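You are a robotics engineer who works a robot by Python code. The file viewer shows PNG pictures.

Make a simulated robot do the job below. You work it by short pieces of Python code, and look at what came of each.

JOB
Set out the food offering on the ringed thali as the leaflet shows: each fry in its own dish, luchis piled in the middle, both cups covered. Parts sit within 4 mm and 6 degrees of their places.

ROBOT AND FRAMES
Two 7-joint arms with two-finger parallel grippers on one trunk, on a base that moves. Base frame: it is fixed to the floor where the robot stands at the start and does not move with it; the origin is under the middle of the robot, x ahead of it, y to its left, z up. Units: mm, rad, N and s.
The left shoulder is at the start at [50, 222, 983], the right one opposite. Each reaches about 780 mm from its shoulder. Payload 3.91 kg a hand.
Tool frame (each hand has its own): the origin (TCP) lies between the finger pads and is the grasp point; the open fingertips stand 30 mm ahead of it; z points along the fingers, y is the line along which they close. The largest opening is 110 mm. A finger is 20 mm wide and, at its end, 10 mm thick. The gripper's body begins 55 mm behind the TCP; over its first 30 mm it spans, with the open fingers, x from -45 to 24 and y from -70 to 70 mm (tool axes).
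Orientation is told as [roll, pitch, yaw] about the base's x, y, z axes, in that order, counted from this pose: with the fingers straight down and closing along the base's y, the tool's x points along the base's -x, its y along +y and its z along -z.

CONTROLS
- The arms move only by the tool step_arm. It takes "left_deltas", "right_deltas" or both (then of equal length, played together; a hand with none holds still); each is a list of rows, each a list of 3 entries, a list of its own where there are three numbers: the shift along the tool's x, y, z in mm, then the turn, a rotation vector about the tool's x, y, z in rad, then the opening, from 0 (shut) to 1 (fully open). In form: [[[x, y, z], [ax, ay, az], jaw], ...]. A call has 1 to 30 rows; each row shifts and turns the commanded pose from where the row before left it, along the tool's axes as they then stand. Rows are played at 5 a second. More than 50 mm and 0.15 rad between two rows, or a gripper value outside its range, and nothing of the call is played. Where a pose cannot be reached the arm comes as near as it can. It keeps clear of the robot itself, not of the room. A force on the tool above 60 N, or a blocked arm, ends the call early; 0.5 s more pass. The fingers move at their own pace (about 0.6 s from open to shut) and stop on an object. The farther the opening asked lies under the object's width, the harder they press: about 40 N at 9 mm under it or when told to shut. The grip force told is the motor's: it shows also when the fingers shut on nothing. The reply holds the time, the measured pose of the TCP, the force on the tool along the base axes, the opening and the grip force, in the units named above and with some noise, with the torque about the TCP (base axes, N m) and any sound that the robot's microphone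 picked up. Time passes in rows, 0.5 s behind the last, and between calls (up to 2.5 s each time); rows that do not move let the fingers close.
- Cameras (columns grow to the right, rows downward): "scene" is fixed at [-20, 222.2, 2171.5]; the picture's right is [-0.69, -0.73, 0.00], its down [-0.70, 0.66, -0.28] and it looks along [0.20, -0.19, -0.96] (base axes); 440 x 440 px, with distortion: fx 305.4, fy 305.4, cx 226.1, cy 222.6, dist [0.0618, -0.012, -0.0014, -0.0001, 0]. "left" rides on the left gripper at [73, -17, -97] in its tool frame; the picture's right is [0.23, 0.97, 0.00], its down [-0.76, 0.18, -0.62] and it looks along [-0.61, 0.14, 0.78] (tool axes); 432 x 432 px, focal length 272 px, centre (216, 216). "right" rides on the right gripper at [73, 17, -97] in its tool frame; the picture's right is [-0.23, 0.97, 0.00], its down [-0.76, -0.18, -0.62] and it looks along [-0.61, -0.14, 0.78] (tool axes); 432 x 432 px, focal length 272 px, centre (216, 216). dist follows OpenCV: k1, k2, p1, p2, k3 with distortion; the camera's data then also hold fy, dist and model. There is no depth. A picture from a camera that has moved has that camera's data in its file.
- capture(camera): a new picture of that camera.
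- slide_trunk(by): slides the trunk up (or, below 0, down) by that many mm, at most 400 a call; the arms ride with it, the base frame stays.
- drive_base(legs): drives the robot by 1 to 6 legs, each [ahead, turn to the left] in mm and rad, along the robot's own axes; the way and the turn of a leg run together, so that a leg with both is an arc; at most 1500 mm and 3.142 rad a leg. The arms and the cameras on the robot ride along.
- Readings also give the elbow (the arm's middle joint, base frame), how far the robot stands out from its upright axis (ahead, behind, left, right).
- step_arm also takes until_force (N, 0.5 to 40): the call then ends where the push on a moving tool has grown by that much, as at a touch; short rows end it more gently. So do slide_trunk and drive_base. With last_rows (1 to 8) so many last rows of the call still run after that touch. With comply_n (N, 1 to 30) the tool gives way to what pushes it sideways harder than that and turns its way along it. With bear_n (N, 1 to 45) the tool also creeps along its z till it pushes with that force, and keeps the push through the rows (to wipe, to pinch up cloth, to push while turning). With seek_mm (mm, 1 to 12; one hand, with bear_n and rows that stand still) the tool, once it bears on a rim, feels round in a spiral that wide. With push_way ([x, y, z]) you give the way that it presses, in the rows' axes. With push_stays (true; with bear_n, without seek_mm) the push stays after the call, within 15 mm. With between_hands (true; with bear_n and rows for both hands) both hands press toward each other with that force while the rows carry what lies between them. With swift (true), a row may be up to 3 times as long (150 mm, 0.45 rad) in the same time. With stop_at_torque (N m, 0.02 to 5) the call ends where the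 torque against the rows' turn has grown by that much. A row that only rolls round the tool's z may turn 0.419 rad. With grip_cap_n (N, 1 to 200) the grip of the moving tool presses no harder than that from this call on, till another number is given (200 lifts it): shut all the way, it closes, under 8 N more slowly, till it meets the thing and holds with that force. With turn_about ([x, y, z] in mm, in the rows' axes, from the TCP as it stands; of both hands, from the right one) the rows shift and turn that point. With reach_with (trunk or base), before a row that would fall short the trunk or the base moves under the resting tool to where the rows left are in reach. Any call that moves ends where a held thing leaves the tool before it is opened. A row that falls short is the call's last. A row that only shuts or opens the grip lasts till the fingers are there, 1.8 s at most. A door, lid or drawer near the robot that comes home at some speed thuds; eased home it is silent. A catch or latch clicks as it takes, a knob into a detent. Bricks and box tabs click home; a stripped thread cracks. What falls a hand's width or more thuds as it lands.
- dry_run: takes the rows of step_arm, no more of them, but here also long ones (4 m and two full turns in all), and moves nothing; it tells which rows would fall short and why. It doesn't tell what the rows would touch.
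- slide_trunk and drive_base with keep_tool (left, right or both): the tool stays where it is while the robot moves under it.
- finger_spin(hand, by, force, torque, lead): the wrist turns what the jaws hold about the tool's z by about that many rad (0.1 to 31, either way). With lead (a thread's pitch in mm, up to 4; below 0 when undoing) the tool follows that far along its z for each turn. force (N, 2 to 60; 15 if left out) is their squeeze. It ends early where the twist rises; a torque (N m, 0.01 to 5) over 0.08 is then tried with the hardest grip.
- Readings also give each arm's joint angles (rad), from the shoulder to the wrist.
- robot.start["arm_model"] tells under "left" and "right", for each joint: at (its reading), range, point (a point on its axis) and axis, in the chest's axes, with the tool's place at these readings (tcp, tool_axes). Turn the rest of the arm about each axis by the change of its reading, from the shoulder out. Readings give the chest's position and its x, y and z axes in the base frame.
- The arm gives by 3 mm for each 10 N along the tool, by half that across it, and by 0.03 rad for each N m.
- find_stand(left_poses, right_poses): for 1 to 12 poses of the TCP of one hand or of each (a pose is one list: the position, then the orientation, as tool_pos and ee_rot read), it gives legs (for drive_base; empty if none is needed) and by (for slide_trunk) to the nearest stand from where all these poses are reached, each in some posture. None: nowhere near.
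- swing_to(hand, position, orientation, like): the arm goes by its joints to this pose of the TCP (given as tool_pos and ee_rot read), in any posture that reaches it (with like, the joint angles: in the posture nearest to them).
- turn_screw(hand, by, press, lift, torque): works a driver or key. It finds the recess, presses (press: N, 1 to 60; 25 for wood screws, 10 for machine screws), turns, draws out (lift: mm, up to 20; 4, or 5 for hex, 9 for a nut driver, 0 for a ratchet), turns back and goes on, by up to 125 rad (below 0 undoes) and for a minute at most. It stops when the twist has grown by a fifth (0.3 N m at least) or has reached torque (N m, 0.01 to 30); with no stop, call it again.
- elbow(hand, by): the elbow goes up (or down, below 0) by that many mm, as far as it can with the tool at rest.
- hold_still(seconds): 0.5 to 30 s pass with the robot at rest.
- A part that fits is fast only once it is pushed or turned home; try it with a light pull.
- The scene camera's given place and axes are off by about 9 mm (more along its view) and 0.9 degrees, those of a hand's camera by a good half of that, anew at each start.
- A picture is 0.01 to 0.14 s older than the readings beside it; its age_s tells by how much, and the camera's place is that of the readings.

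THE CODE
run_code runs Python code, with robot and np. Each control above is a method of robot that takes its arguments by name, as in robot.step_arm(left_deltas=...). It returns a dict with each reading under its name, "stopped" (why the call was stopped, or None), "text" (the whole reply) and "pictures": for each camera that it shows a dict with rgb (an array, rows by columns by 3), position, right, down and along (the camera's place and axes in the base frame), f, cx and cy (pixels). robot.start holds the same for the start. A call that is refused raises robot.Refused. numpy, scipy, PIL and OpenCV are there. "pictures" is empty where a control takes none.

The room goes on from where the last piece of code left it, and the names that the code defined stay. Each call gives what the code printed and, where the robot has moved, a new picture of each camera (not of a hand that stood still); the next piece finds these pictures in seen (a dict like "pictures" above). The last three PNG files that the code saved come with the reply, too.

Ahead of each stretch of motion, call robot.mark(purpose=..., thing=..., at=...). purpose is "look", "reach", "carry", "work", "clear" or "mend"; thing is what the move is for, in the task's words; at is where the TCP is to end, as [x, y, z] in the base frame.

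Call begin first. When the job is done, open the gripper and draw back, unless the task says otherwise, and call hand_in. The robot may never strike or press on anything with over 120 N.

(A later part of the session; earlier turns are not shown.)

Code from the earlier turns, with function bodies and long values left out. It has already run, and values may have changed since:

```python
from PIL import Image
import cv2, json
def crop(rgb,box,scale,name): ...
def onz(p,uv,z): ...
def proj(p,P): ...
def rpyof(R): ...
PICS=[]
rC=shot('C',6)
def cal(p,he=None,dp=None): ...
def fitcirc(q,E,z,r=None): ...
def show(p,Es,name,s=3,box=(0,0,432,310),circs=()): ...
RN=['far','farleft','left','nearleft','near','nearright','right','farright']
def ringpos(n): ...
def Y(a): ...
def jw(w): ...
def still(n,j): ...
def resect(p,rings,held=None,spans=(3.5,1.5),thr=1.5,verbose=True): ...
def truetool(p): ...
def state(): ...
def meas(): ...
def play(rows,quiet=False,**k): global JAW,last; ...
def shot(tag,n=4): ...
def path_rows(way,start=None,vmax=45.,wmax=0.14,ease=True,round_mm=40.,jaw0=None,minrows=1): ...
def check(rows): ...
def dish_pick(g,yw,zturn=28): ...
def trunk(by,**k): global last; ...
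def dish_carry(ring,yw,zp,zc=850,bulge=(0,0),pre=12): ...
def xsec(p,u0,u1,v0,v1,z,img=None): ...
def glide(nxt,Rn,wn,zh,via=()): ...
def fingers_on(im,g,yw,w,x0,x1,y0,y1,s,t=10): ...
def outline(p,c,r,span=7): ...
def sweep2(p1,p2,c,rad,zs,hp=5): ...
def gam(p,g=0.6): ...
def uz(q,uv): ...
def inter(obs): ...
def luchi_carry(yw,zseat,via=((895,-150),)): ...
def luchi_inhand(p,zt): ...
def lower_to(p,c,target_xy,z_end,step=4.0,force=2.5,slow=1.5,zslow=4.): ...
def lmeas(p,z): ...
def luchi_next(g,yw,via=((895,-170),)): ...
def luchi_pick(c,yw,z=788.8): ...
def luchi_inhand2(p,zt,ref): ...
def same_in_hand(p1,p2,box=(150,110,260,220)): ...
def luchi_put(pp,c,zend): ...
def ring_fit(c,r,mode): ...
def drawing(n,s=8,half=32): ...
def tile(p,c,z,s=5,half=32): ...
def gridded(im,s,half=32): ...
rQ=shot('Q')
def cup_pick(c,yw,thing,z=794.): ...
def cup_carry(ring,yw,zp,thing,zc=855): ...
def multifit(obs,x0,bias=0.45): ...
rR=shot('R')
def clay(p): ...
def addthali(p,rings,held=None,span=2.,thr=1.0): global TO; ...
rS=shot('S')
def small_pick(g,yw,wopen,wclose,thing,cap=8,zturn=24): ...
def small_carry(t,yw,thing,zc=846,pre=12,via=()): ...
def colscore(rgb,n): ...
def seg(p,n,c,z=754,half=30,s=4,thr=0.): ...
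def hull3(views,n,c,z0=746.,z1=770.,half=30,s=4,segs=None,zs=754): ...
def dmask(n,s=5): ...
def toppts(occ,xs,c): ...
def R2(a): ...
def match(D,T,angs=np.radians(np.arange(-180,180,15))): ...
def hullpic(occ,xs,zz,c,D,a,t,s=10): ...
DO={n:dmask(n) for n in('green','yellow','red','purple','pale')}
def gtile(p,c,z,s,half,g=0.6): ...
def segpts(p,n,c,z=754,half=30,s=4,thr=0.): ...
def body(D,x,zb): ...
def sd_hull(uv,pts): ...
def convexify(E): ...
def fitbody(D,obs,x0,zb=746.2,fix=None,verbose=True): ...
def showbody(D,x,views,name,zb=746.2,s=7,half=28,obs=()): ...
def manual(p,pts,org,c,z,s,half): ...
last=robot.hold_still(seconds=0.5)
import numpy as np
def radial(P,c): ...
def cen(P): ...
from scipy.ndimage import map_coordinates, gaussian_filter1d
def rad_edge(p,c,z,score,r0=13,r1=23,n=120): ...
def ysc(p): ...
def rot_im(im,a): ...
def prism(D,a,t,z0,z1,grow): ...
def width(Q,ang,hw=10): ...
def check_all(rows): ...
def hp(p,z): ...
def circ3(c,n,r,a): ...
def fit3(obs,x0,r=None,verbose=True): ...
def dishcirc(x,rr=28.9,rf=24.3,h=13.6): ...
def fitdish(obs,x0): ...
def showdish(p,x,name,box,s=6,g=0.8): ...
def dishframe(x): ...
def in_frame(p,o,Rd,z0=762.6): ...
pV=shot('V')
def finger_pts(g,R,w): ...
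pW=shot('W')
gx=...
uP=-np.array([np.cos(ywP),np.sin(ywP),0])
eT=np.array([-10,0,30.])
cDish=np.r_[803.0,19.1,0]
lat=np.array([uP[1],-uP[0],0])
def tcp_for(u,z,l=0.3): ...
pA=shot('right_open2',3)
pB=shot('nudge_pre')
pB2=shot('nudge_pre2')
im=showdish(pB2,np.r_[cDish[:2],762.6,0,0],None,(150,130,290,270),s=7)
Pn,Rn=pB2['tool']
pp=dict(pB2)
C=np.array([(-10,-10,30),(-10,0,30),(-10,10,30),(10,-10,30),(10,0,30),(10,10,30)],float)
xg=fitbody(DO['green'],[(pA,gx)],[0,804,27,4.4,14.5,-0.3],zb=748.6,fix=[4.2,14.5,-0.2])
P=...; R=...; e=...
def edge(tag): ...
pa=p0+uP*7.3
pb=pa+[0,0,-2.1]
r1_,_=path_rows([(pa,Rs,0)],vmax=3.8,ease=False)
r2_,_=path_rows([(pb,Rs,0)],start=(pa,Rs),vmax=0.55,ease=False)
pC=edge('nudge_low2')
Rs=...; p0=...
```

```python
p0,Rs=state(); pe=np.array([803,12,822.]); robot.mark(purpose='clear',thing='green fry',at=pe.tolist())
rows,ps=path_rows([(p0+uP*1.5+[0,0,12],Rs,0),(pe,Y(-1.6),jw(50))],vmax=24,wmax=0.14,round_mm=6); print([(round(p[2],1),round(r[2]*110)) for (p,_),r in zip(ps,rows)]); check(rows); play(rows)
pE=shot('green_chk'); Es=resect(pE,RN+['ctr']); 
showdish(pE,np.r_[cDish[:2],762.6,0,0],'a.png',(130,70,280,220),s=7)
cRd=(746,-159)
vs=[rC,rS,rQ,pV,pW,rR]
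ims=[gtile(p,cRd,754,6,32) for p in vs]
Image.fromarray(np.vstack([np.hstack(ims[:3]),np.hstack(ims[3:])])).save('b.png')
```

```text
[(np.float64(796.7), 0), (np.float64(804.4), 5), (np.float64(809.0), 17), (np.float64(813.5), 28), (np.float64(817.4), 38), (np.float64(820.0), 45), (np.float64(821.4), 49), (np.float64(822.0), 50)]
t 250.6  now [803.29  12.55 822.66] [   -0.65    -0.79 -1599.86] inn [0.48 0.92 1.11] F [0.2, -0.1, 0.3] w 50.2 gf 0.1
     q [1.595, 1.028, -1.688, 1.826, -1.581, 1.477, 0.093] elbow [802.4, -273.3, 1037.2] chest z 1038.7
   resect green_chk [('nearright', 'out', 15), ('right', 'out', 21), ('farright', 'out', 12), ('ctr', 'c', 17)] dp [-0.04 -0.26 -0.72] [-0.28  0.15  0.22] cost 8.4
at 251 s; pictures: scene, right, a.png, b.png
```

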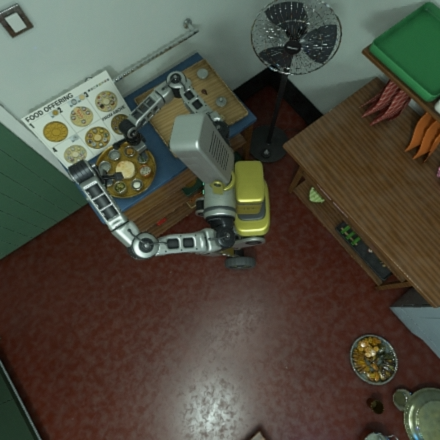

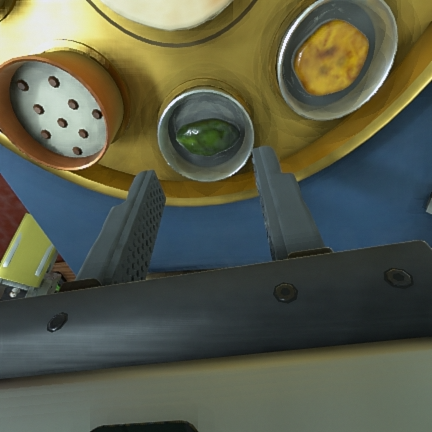

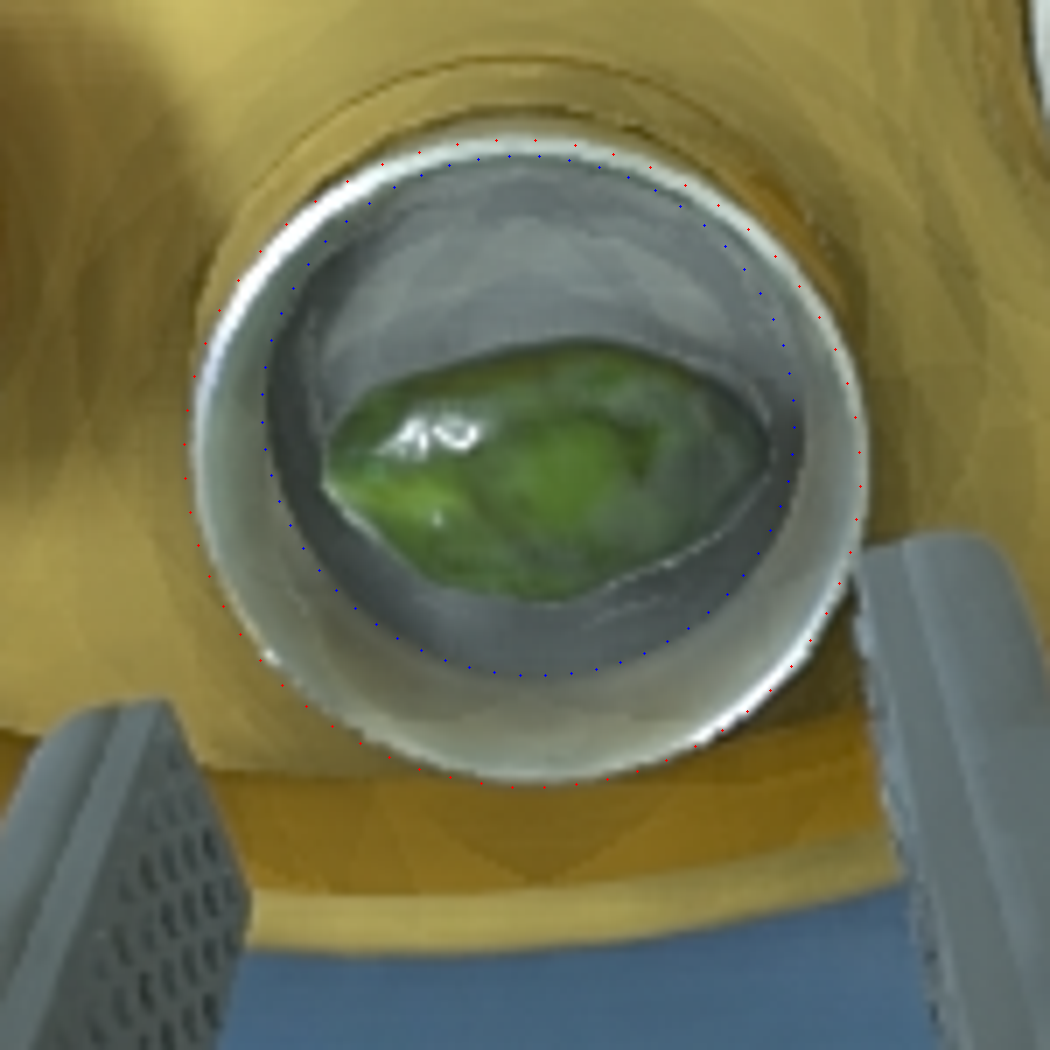

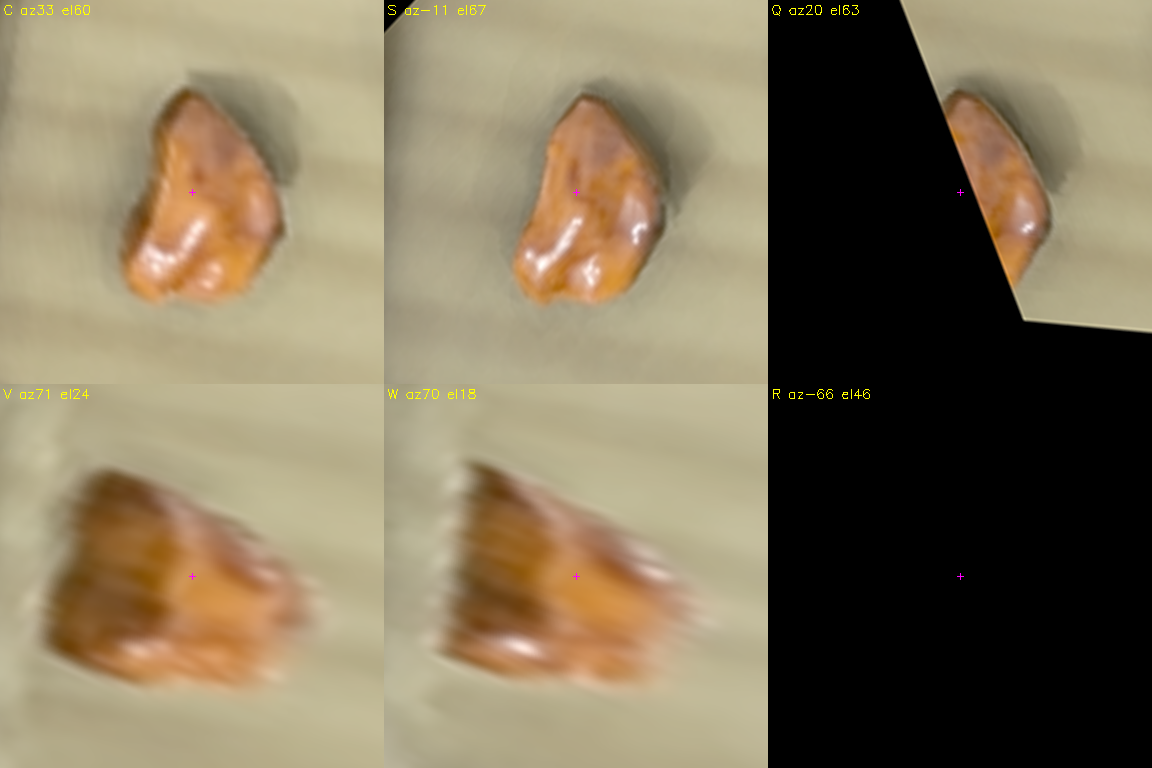

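```python
re_=np.array([(530,135),(620,148),(700,187),(770,245),(825,315),(860,395),(870,470),(858,550),(825,630),(775,695),(705,748),(620,776),(535,785),(450,772),(370,740),(300,690),(240,615),(205,535),(193,455),(200,375),(228,300),(280,228),(350,175),(435,143)])/7+[130,70]-.5
xe=fitdish([(pE,re_,None)],[803,19,762.6,0,0])
print(fitcirc(cal(pE),re_,762.6))
ge=np.array([(323,470),(333,432),(375,390),(440,368),(510,350),(580,338),(640,346),(700,372),(750,402),(772,440),(768,475),(735,515),(680,550),(625,577),(570,598),(520,601),(465,594),(420,578),(375,535),(335,500)])/7+[130,70]-.5
for zt in (12,14.5): xg=fitbody(DO['green'],[(pE,ge)],[0,804,19,4.4,14.5,-0.3],zb=748.6,fix=[4.2,zt,-0.2])
showbody(DO['green'],xg,[pE],'a.png',zb=748.6,s=10,half=32,obs=[(pE,ge)])
obsR=[(p,segpts(p,'red',cRd)) for p in (rC,rS)]
for p,E in obsR:
    T=onz(cal(p),E,753)[:,:2]; print(p['tag'],len(E),[(round(a,2),round(b,1),np.round(c,1)) for a,b,c in match(DO['red'],T)[:4]])
d=drawing('farleft',12,26)
Image.fromarray(np.hstack([gtile(rS,(745,-160.5),753,12,26,g=0.8),rot_im(d,22)])).save('b.png')
```

```text
[803.59  19.47 763.    -0.04   0.01] tilt 2.6 dir 164 rms px 0.17
(array([803.77,  19.27, 762.6 ]), np.float64(28.930704661436586), np.float64(0.1351491537823062))
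a -2.1 deg t [804.14  17.26] ze,zt,grow [ 4.2 12.  -0.2] rms 0.58
a -2.5 deg t [804.17  17.37] ze,zt,grow [ 4.2 14.5 -0.2] rms 0.61
C 86 [(np.float64(0.8), np.float64(33.4), array([ 741.8, -161.7])), (np.float64(2.45), np.float64(-105.4), array([ 742.3, -160.7])), (np.float64(2.88), np.float64(175.9), array([ 741. , -161.3])), (np.float64(2.88), np.float64(-178.0), array([ 740.6, -160.9]))]
S 92 [(np.float64(1.26), np.float64(32.8), array([ 741.8, -162.2])), (np.float64(2.47), np.float64(-126.0), array([ 742.5, -160.3])), (np.float64(2.49), np.float64(-121.9), array([ 742.2, -160.4]))]
at 251 s; pictures: a.png, b.png
```

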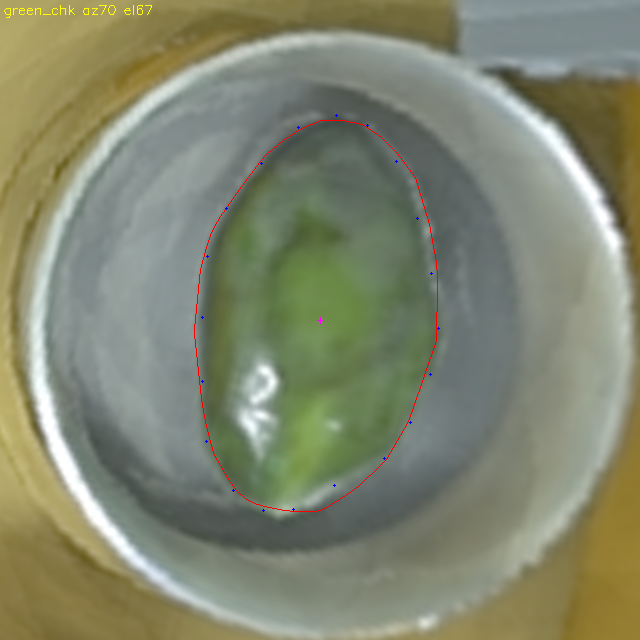

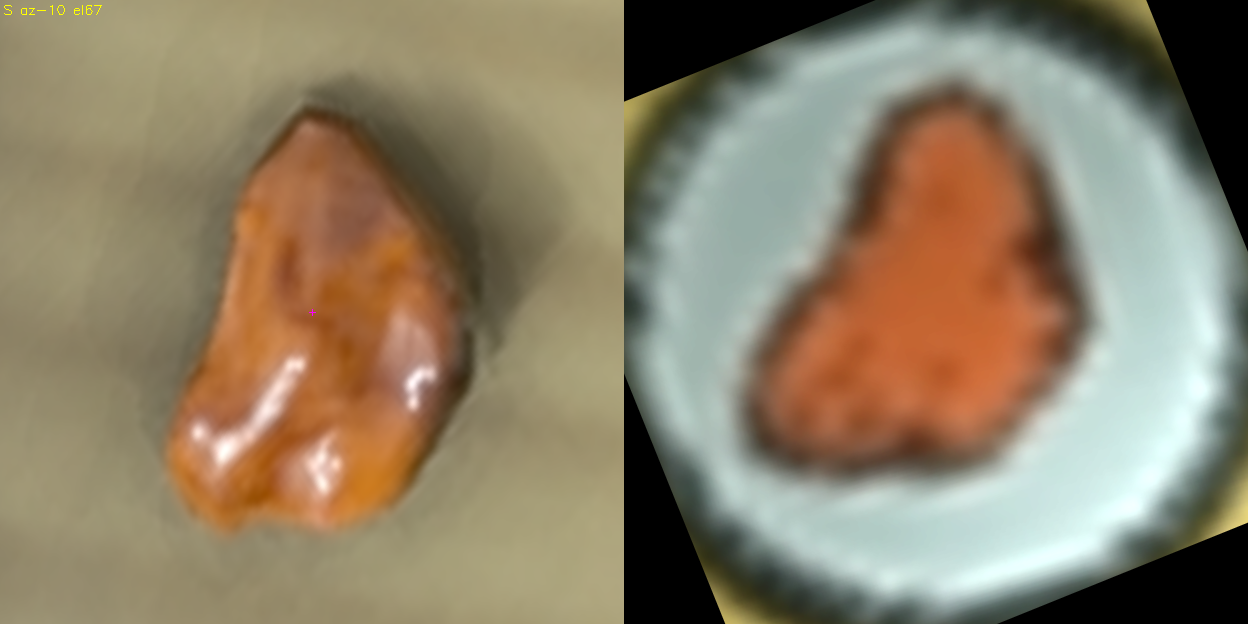

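```python
def dark_line(ring,D0,s=14,half=30,span=2.5):
    im=drawing(ring,s,half).astype(float); L=im.max(2); D=np.array(D0); n=len(D)
    Ds=np.stack([gaussian_filter1d(D[:,k],2,mode='wrap') for k in (0,1)],1); t=np.roll(Ds,-1,0)-np.roll(Ds,1,0); t/=np.linalg.norm(t,axis=1,keepdims=True); nr=np.stack([t[:,1],-t[:,0]],1)
    nr*=np.sign((nr*(Ds-Ds.mean(0))).sum()); rs=np.arange(-span,1,.05); out=[]
    for p,m in zip(Ds,nr):
        Q=p+rs[:,None]*m; v=map_coordinates(L,[(half-Q[:,0])*s-.5,(half-Q[:,1])*s-.5],order=1); out.append(Q[np.argmin(gaussian_filter1d(v,6))])
    return np.array(out)
DR=dark_line('farleft',DO['red'])
c_=(745,-160.5); ims=[]
for p in (rS,rC):
    im=np.ascontiguousarray(gtile(p,c_,753,12,26,g=0.8))
    for x,y in DR@R2(np.radians(33)).T+[741.8,-162]-c_: cv2.circle(im,(int((26-y)*12),int((26-x)*12)),1,(0,0,255),-1)
    ims.append(im)
d=np.ascontiguousarray(drawing('farleft',12,26))
for x,y in DR: cv2.circle(d,(int((26-y)*12),int((26-x)*12)),1,(0,0,255),-1)
Image.fromarray(np.hstack(ims)).save('a.png'); Image.fromarray(np.hstack([d,rot_im(drawing('farleft',12,26),33)])).save('b.png')
print(cen(DR),DR.min(0),DR.max(0))
p0,Rs=state()
for yw in (-0.28,-3.42):
    rows,ps=path_rows([(np.array([790,-30,842.]),Y(-1.6+(yw+1.6)*.3),jw(42)),(np.array([744,-162,832.]),Y(yw),jw(38)),(np.array([744,-162,780.]),Y(yw),jw(38)),(np.array([744,-162,846.]),Y(yw),jw(38)),(np.array([894,186,846.]),Y(yw-0.58),jw(38)),(np.array([894,186,795.]),Y(yw-0.58),jw(38))],ease=False,vmax=49)
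    print(yw,len(rows),robot.dry_run(right_deltas=rows[:30])['text'][:400])
```

```text
[0.96 0.72] [-12.5  -12.06] [16.42 17.36]
-0.28 20 every row is in reach
-3.42 24 every row is in reach
at 251 s; pictures: scene, a.png, b.png
```

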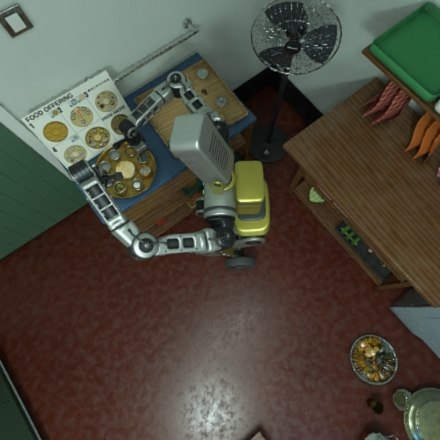

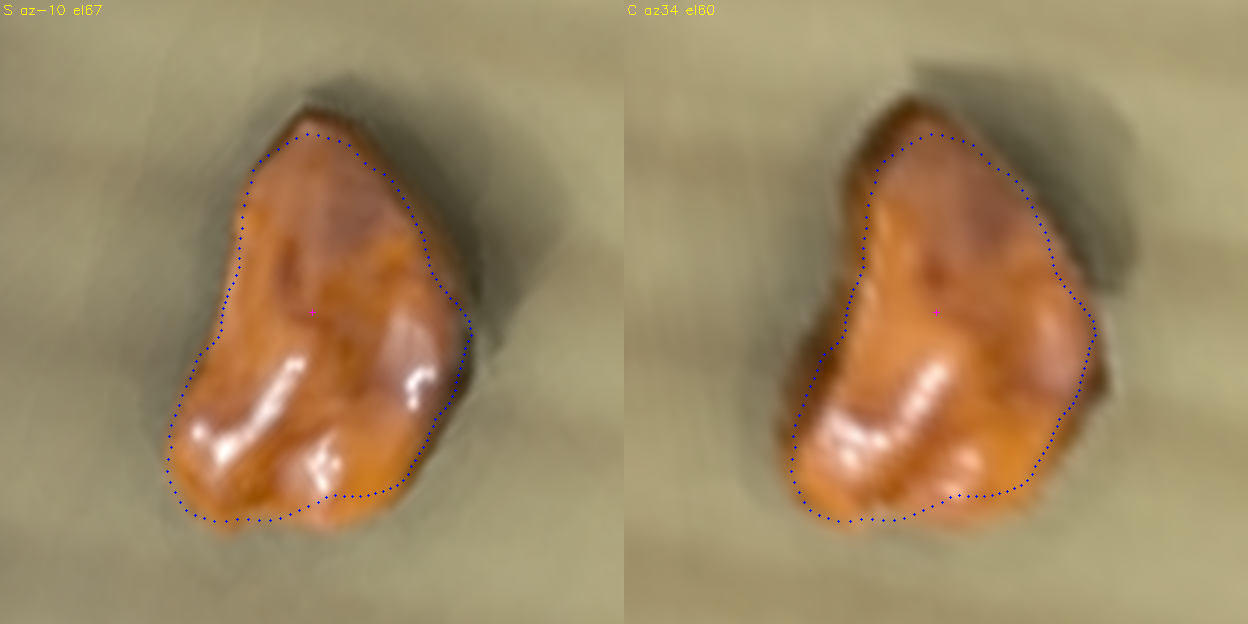

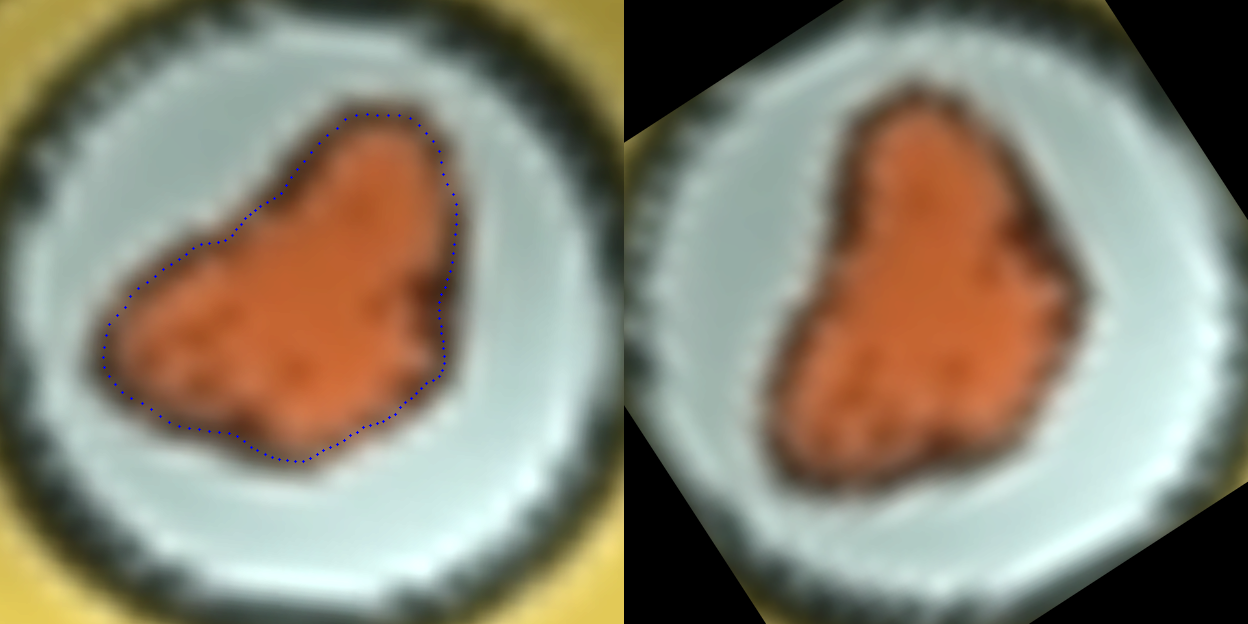

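```python
ywR=-0.27; gR=np.array([743.5,-162.5,779.5])
p0,Rs=state()
rows,ps=path_rows([(np.array([785,-45,842.]),Y(-1.6+(ywR+1.6)*.35),jw(46)),(np.array([752,-140,840.]),Y(-1.6+(ywR+1.6)*.88),jw(42)),(np.r_[gR[:2],826],Y(ywR),jw(42))],round_mm=40); check(rows)
robot.mark(purpose='reach',thing='red fry',at=np.round(gR).tolist()); play(rows)
rV=shot('redhov'); c_=(745,-160.5)
im=np.ascontiguousarray(gtile(rV,c_,753,12,32,g=0.8))
for x,y in DR@R2(np.radians(33)).T+[741.8,-162]-c_: cv2.circle(im,(int((32-y)*12),int((32-x)*12)),1,(0,0,255),-1)
fingers_on(im,gR,ywR,36,c_[0]-32,c_[0]+32,c_[1]-32,c_[1]+32,12)
Image.fromarray(im).save('a.png')
```

```text
t 253.6  now [ 743.51 -162.53  826.02] [  -1.26    2.32 -267.79] inn [ 0.01 -0.06  0.04] F [-0.7, 0.8, 0.3] w 42.5 gf 0.0
     q [1.552, 1.689, -1.651, 2.395, -1.637, 1.504, -1.332] elbow [719.7, -450.8, 1038.2] chest z 1038.7
at 254 s; pictures: scene, right, a.png
```

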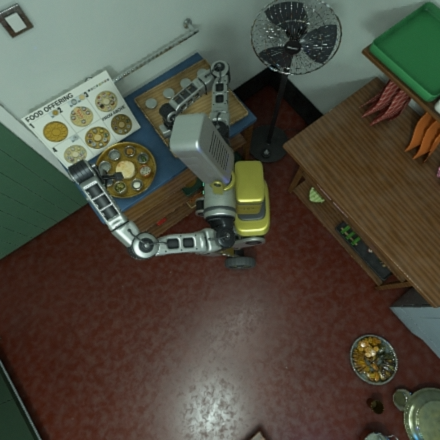

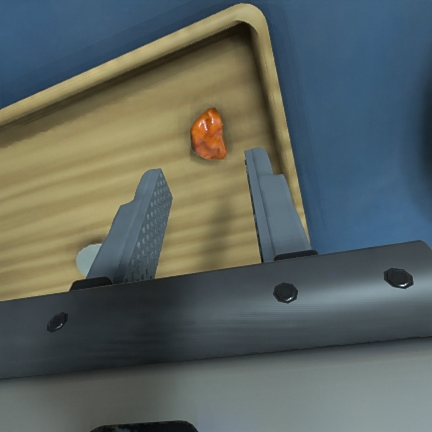

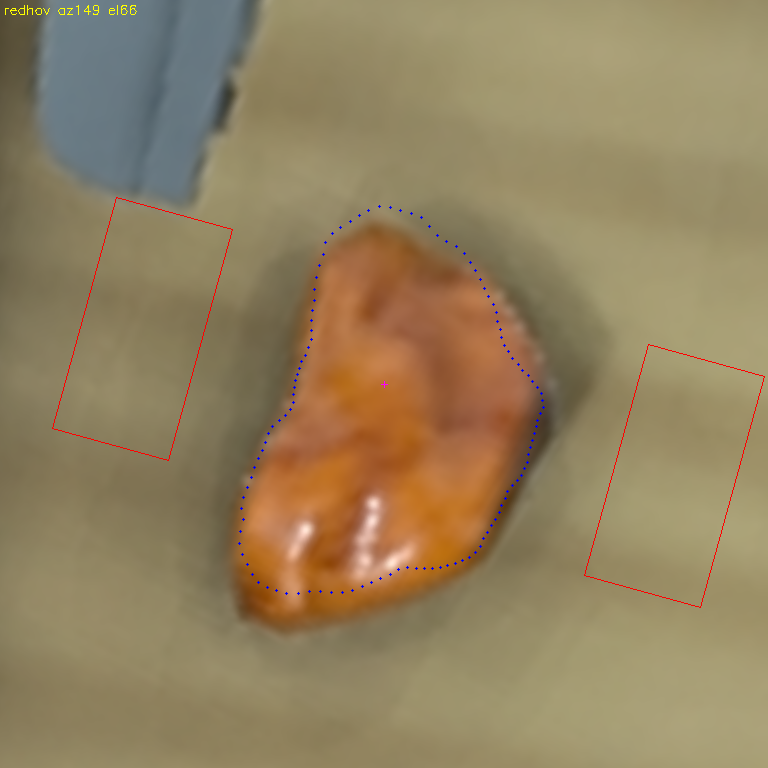

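```python
ph=[(378,224),(345,240),(322,262),(238,495),(232,560),(238,610),(280,631),(340,622),(410,601),(470,574),(505,520),(535,470),(553,420),(548,385),(530,335),(498,290),(455,262),(410,236)]
ps_=[(310,106),(345,117),(380,155),(420,210),(455,270),(470,330),(471,375),(445,425),(410,485),(380,515),(330,530),(230,533),(190,510),(168,465),(172,420),(243,190),(275,145)]
pc=[(912,95),(945,118),(995,170),(1040,225),(1080,280),(1100,330),(1107,385),(1075,440),(1040,500),(990,528),(850,535),(805,510),(780,455),(783,400),(845,180),(870,130)]
obsR=[(rV,manual(rV,ph,(0,0),c_,753,12,32)),(rS,manual(rS,ps_,(0,0),c_,753,12,26)),(rC,manual(rC,pc,(624,0),c_,753,12,26))]
xr=fitbody(DR,obsR,[np.radians(33),741.5,-162,5,13,0.5])
for o_ in obsR: fitbody(DR,[o_],xr,fix=xr[3:])
xr2=fitbody(DO['red'],obsR,[np.radians(33),741.5,-162,5,13,-0.5])
showbody(DR,xr,[rV,rS,rC,pV,pW],'a.png',s=7,half=30,obs=obsR)
Q=DR@R2(xr[0]).T
for d in range(60,95,4): print(d,np.round(width(Q,np.radians(d),30),2),np.round(width(Q,np.radians(d),10),2))
```

```text
a 33.8 deg t [ 741.   -162.21] ze,zt,grow [ 2.   19.24  0.61] rms 0.84
a 32.8 deg t [ 740.84 -162.27] ze,zt,grow [ 2.   19.24  0.61] rms 0.75
a 33.2 deg t [ 740.91 -161.97] ze,zt,grow [ 2.   19.24  0.61] rms 0.78
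a 35.7 deg t [ 741.12 -162.37] ze,zt,grow [ 2.   19.24  0.61] rms 0.91
a 33.6 deg t [ 741.09 -162.31] ze,zt,grow [ 2.03 19.39 -0.13] rms 0.81
60 [24.05  1.09 -9.59  5.51] [24.05  1.09 -9.59  5.51]
64 [ 23.32   0.76 -10.48  -0.59] [23.05  0.62 -9.51 -0.59]
68 [ 22.62   0.35 -11.32  -1.01] [22.39  0.23 -9.35 -1.01]
72 [ 21.85  -0.09 -12.11  -0.24] [21.67 -0.18 -9.13 -0.24]
76 [22.2   0.03  9.43 -4.26] [22.2   0.03  9.43 -4.26]
80 [23.11  0.22  9.56 -3.47] [23.11  0.22  9.56 -3.47]
84 [23.97  0.43  8.71 -2.67] [23.97  0.43  8.71 -2.67]
88 [24.73  0.65 10.72 -1.86] [24.72  0.65  9.74 -1.86]
92 [25.55  0.96  9.79 -1.04] [25.55  0.96  9.79 -1.04]
at 254 s; pictures: a.png
```

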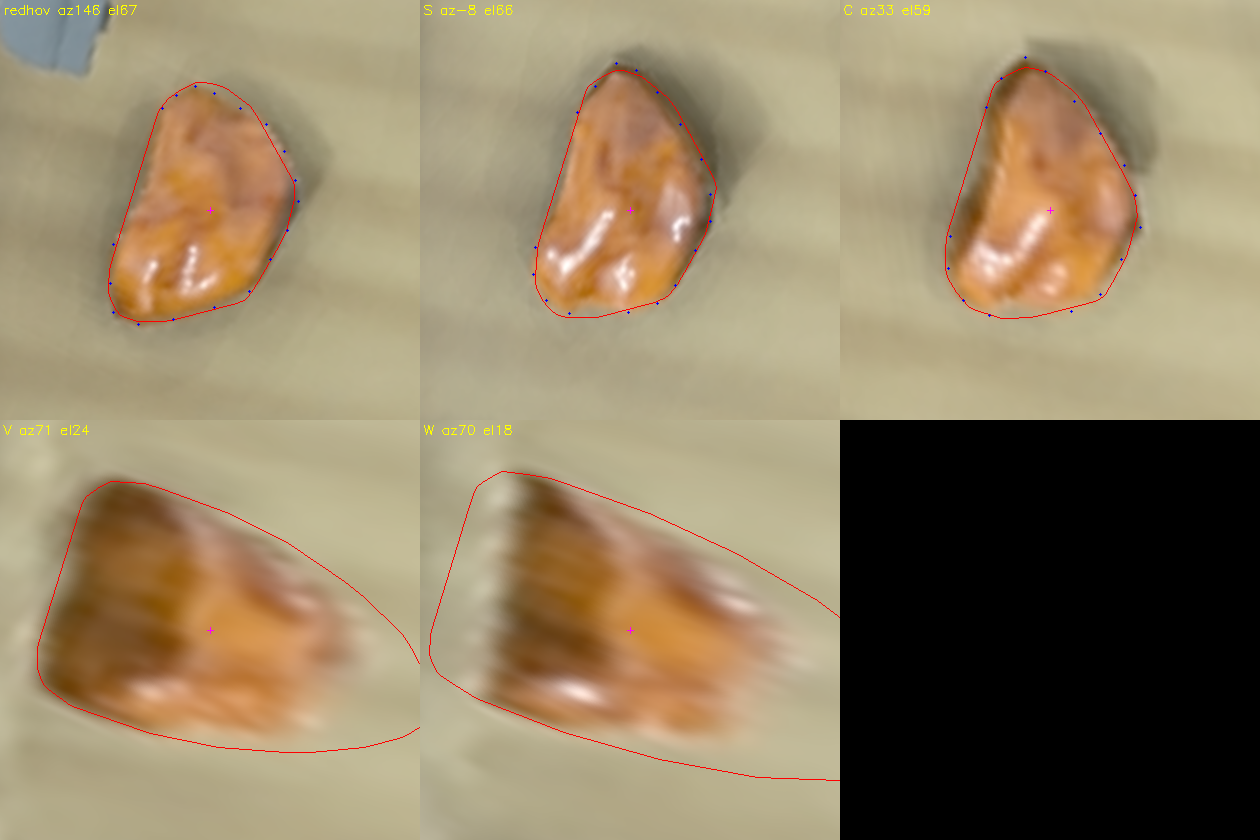

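```python
ywR=np.radians(-17); gR=np.array([742.3,-162.6,778.4]); aR=np.radians(33.5); tR=np.array([741.0,-162.2])
pRo,pRg=small_pick(gR,ywR,34,0,'red fry')
ims=[]
for q in (pRo,pRg):
    im=np.ascontiguousarray(gtile(q,tR,750,10,32,g=0.8))
    for x,y in DR@R2(aR).T: cv2.circle(im,(int((32-y)*10),int((32-x)*10)),1,(0,0,255),-1)
    ims.append(im)
Image.fromarray(np.hstack(ims)).save('a.png')
```

```text
t 255.2  now [ 742.08 -163.41  778.04] [   1.21    1.71 -295.8 ] inn [-0.37 -1.34 -0.6 ] F [0.2, 0.5, -0.3] w 36.8 gf 0.1
t 256.8  now [ 742.01 -163.5   778.28] [   1.45    2.01 -295.67] inn [-0.32 -0.95  0.04] F [0.4, -0.6, -0.2] w 21.3 gf 9.1
at 257 s; pictures: scene, right, a.png
```

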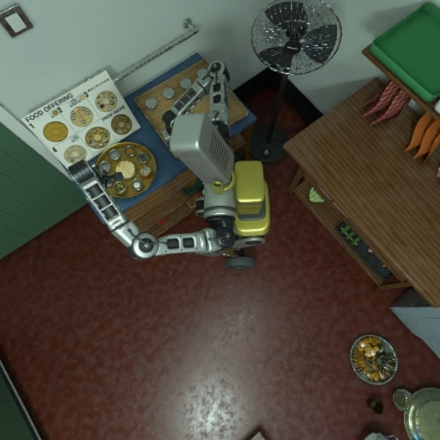

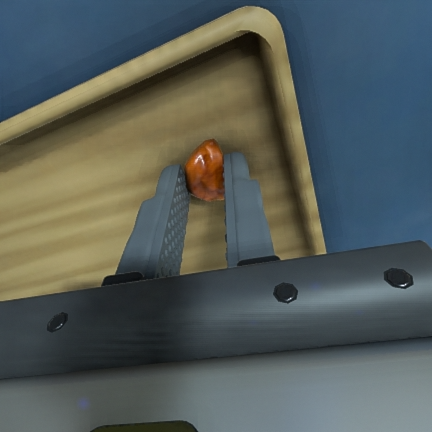

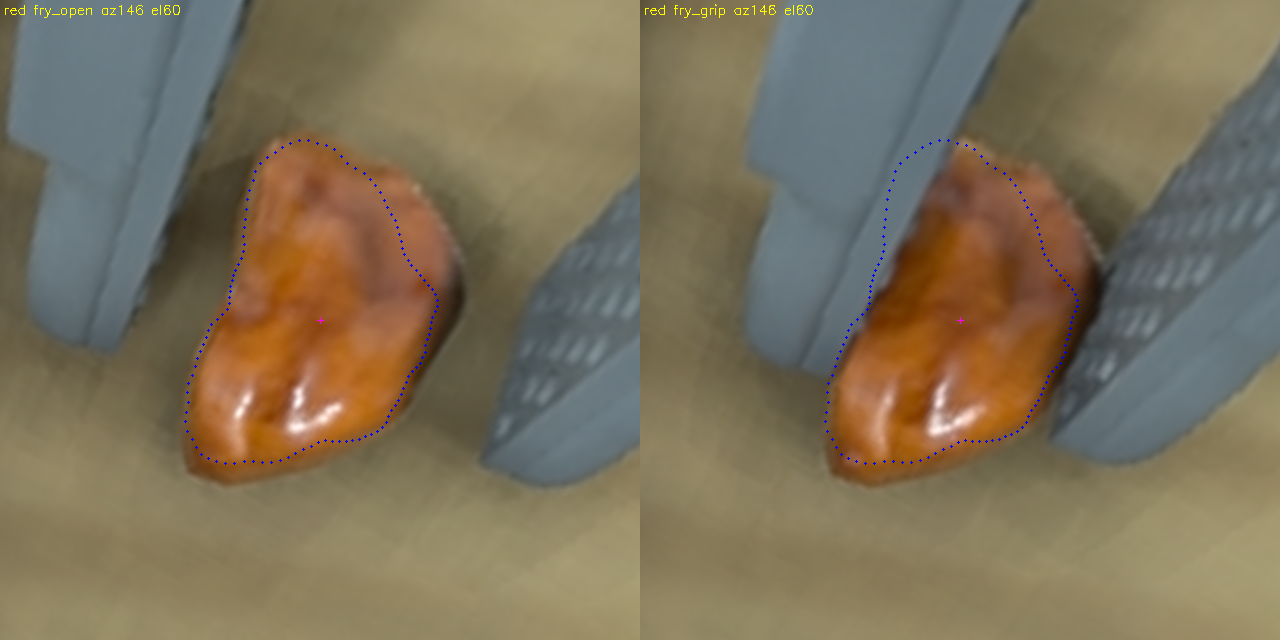

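```python
Pg,Rg=pRg['tool']; ya=rpyof(Rg)[2]; cw=0.4*np.array([-np.sin(ya),np.cos(ya)])-1.25*np.array([np.cos(ya),np.sin(ya)]); cRt=Rg.T@np.r_[cw,-28.]; ywT=ya-aR; print(cRt,ywT,ringpos('farleft'))
tg=np.array([894.5,186.3])*0.5+ringpos('farleft')[:2]*0.5
t=np.r_[tg-(Y(ywT)@cRt)[:2],794.8]
pRp,Es=small_carry(t,ywT,'red fry',zc=842,pre=10)
print(same_in_hand(pRg,pRp,box=(170,125,245,210))); P,R=truetool(pRp); print(P,rpyof(R))
show(pRp,Es,'a.png',circs=[(np.r_[894.5,186.3,762.6],28.9)])
crop(np.hstack([gam(pRg,0.7)[120:230,150:270],gam(pRp,0.8)[120:230,150:270]]),(0,0,240,110),6,'b.png')
```

```text
[ 1.19  0.36 28.  ] -0.8803511751156214 [893.49 186.61 744.69]
t 260.1  now [895.19 185.91 804.58] [  -0.96   -0.76 -881.36] inn [ 1.18  1.   -0.37] F [-0.9, -0.5, 0.4] w 21.3 gf 8.1
     q [1.496, 0.251, -1.614, 0.494, -1.552, 1.48, -1.18] elbow [742.6, -59.6, 1020.4] chest z 1042.5
   resect red fry_pre [('farleft', 'out', 23), ('left', 'out', 11), ('ctr', 'c', 22)] dp [-0.21 -0.44 -0.52] [ 0.14 -0.09  0.25] cost 7.6
(np.int64(0), np.int64(0), 0.67)
[895.01 185.48 804.05] [-0.   -0.   -0.88]
at 260 s; pictures: scene, right, a.png, b.png
```

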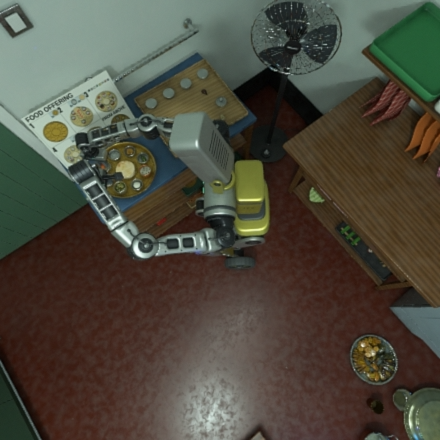

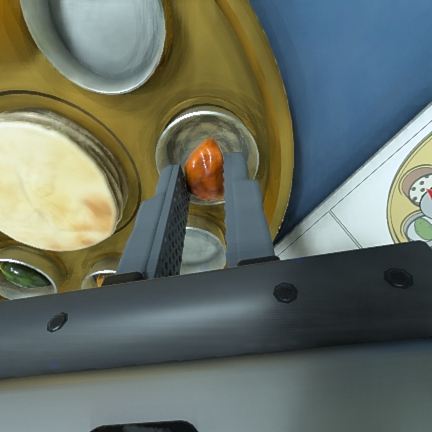

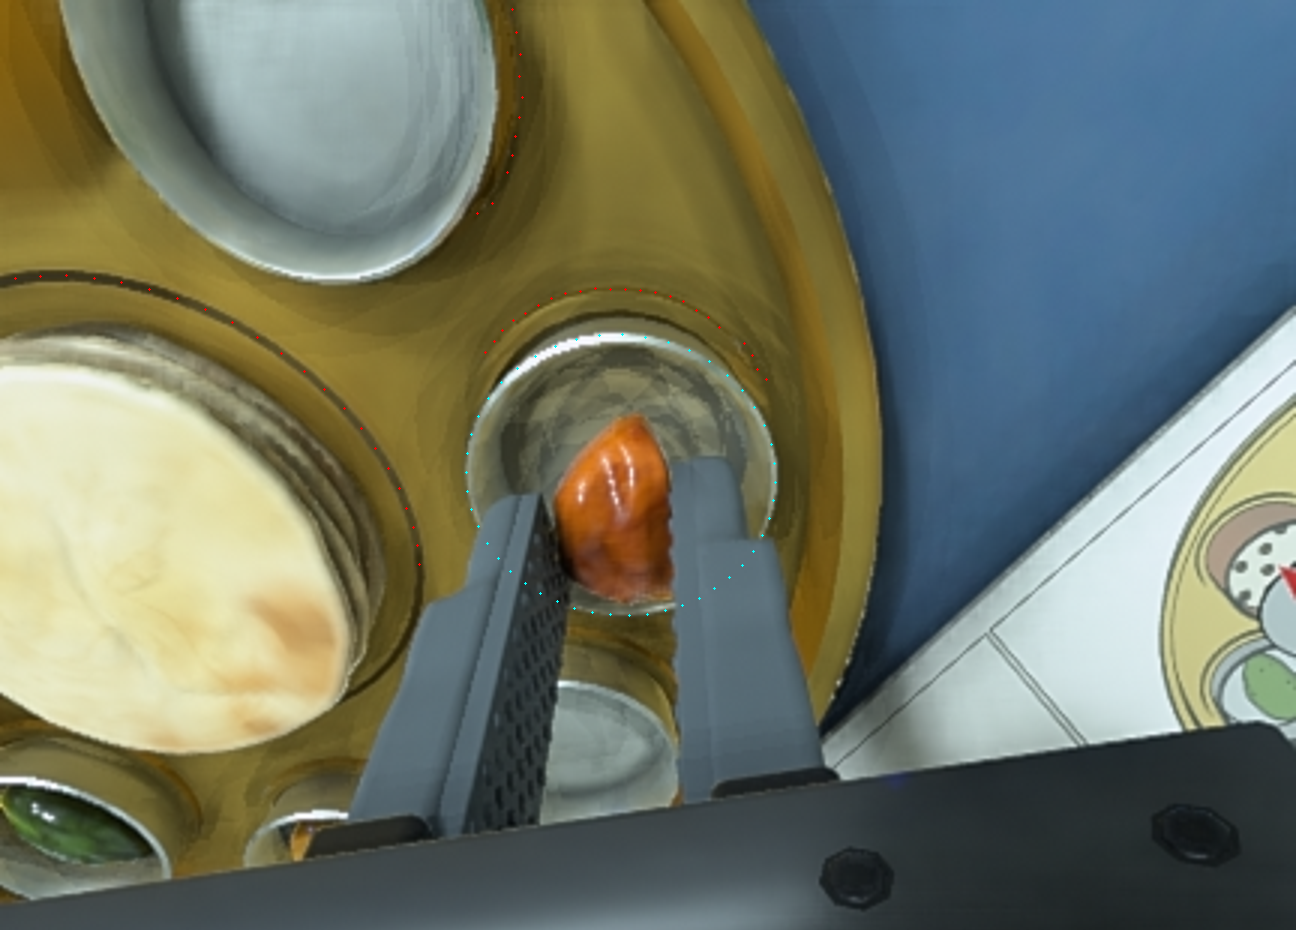

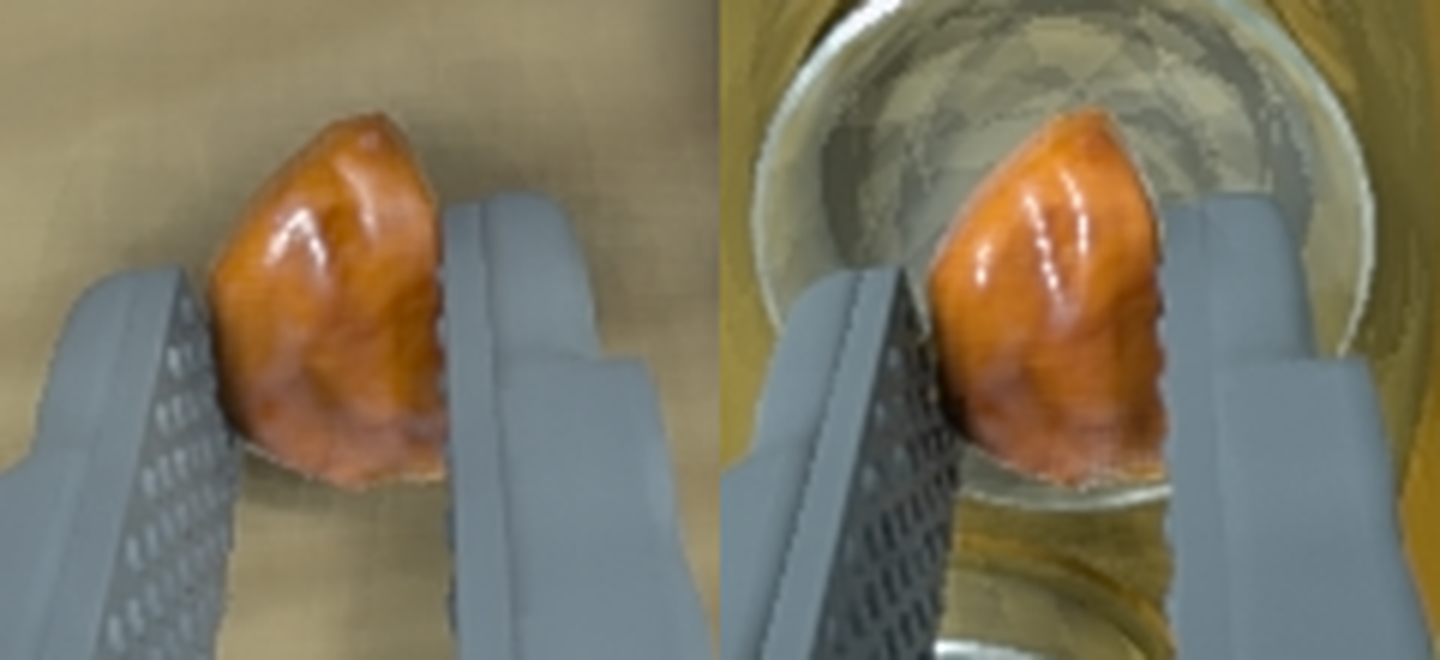

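```python
robot.mark(purpose='carry',thing='red fry',at=np.round(t).tolist())
lower_to(pRp,cRt,tg,794.4,force=2.0,zslow=3.)
pRl=shot('red_low',3); Es=resect(pRl,RN+['ctr'],held=(24,12,38)); P,R=truetool(pRl); print(P,(P+R@cRt),tg,rpyof(R)*1000)
if np.linalg.norm((P+R@cRt)[:2]-tg)<1.3 and P[2]>793.9:
    p0,Rs=state(); robot.mark(purpose='clear',thing='red fry',at=np.round(np.r_[p0[:2],830]).tolist())
    play(still(2,jw(34)),quiet=True)
    pRr=shot('red_rel'); Es=resect(pRr,RN+['ctr'],held=(24,12,38))
    cF=tg; im=np.ascontiguousarray(gtile(pRr,cF,752.4,12,32,g=0.8))
    for x,y in DR: cv2.circle(im,(int((32-y)*12),int((32-x)*12)),1,(0,0,255),-1)
    Image.fromarray(im).save('a.png')
```

```text
off [0.52 0.15]
t 261.4  now [894.37 185.32 795.3 ] [  -0.48   -1.33 -882.08] inn [ 0.21 -0.15  0.41] F [-0.6, -0.3, -0.4] w 21.3 gf 8.2
   resect red_low [('farleft', 'out', 23), ('left', 'out', 7), ('ctr', 'c', 20)] dp [ 0.34  0.27 -0.21] [ 0.33 -0.52 -0.28] cost 5.2
[894.75 185.61 795.08] [894.29 186.73 767.08] [893.99 186.46] [   0.13   -1.41 -882.35]
t 262.2  now [894.4  185.37 795.31] [  -0.49   -1.49 -882.3 ] inn [ 0.16 -0.01  0.26] F [-0.1, 1.0, 0.5] w 34.2 gf 0.1
   resect red_rel [('farleft', 'out', 23), ('left', 'out', 6), ('ctr', 'c', 19)] dp [ 0.25  0.3  -0.19] [ 0.41 -0.34  0.04] cost 4.1
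at 262 s; pictures: scene, right, a.png
```

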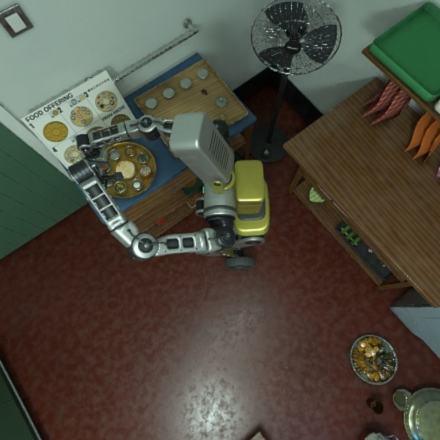

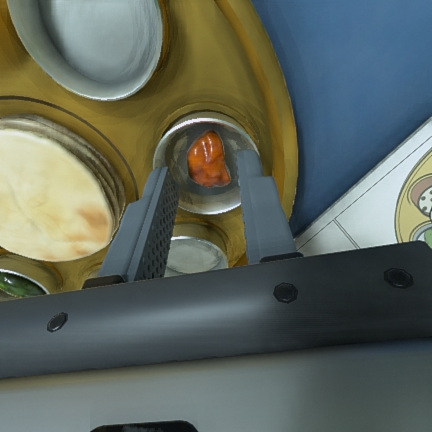

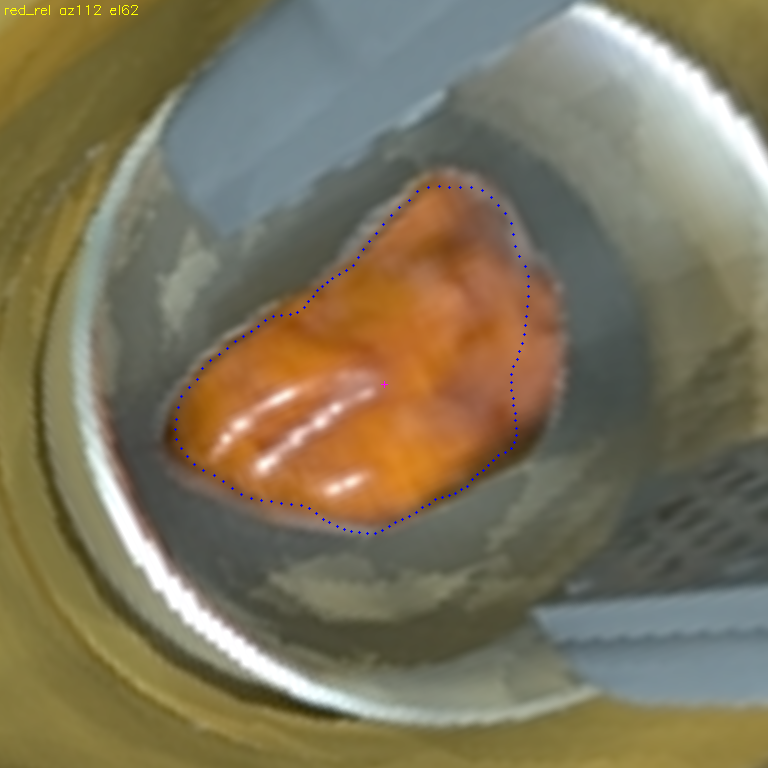

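```python
cP=(884,-476); cL=(702,-441)
def visible(c,z=754):
    out=[]
    for p in PICS:
        if p.get('cam','right')!='right' : continue
        try: q=cal(p)
        except Exception: continue
        P=np.r_[c,z]; d=(P-q['position']); 
        if d@q['along']<10: continue
        u,v=proj(q,P)
        if 10<u<422 and 10<v<245+ (432-u)*0.1: out.append((np.linalg.norm(d),p))
    return [p for d,p in sorted(out,key=lambda o:o[0])]
vp=visible(cP); vl=visible(cL); print([p['tag'] for p in vp],[p['tag'] for p in vl])
def sheet(vs,c,name,z=753,s=6,half=30):
    ims=[gtile(p,c,z,s,half) for p in vs[:8]]; ims+=[np.zeros_like(ims[0])]*(8-len(ims))
    Image.fromarray(np.vstack([np.hstack(ims[:4]),np.hstack(ims[4:])])).save(name)
sheet(vp,cP,'a.png'); sheet(vl,cL,'b.png')
Image.fromarray(np.hstack([drawing('left',12,28),drawing('far',12,28)])).save('c.png')
```

```text
['Lgrip', 'Lhover', 'I', 'D', 'Lhover', 'K2'] ['L', 'M', 'cupgrip', 'R', 'I', 'K2', 'D', 'C', 'r1', 'r0']
at 262 s; pictures: a.png, b.png, c.png
```

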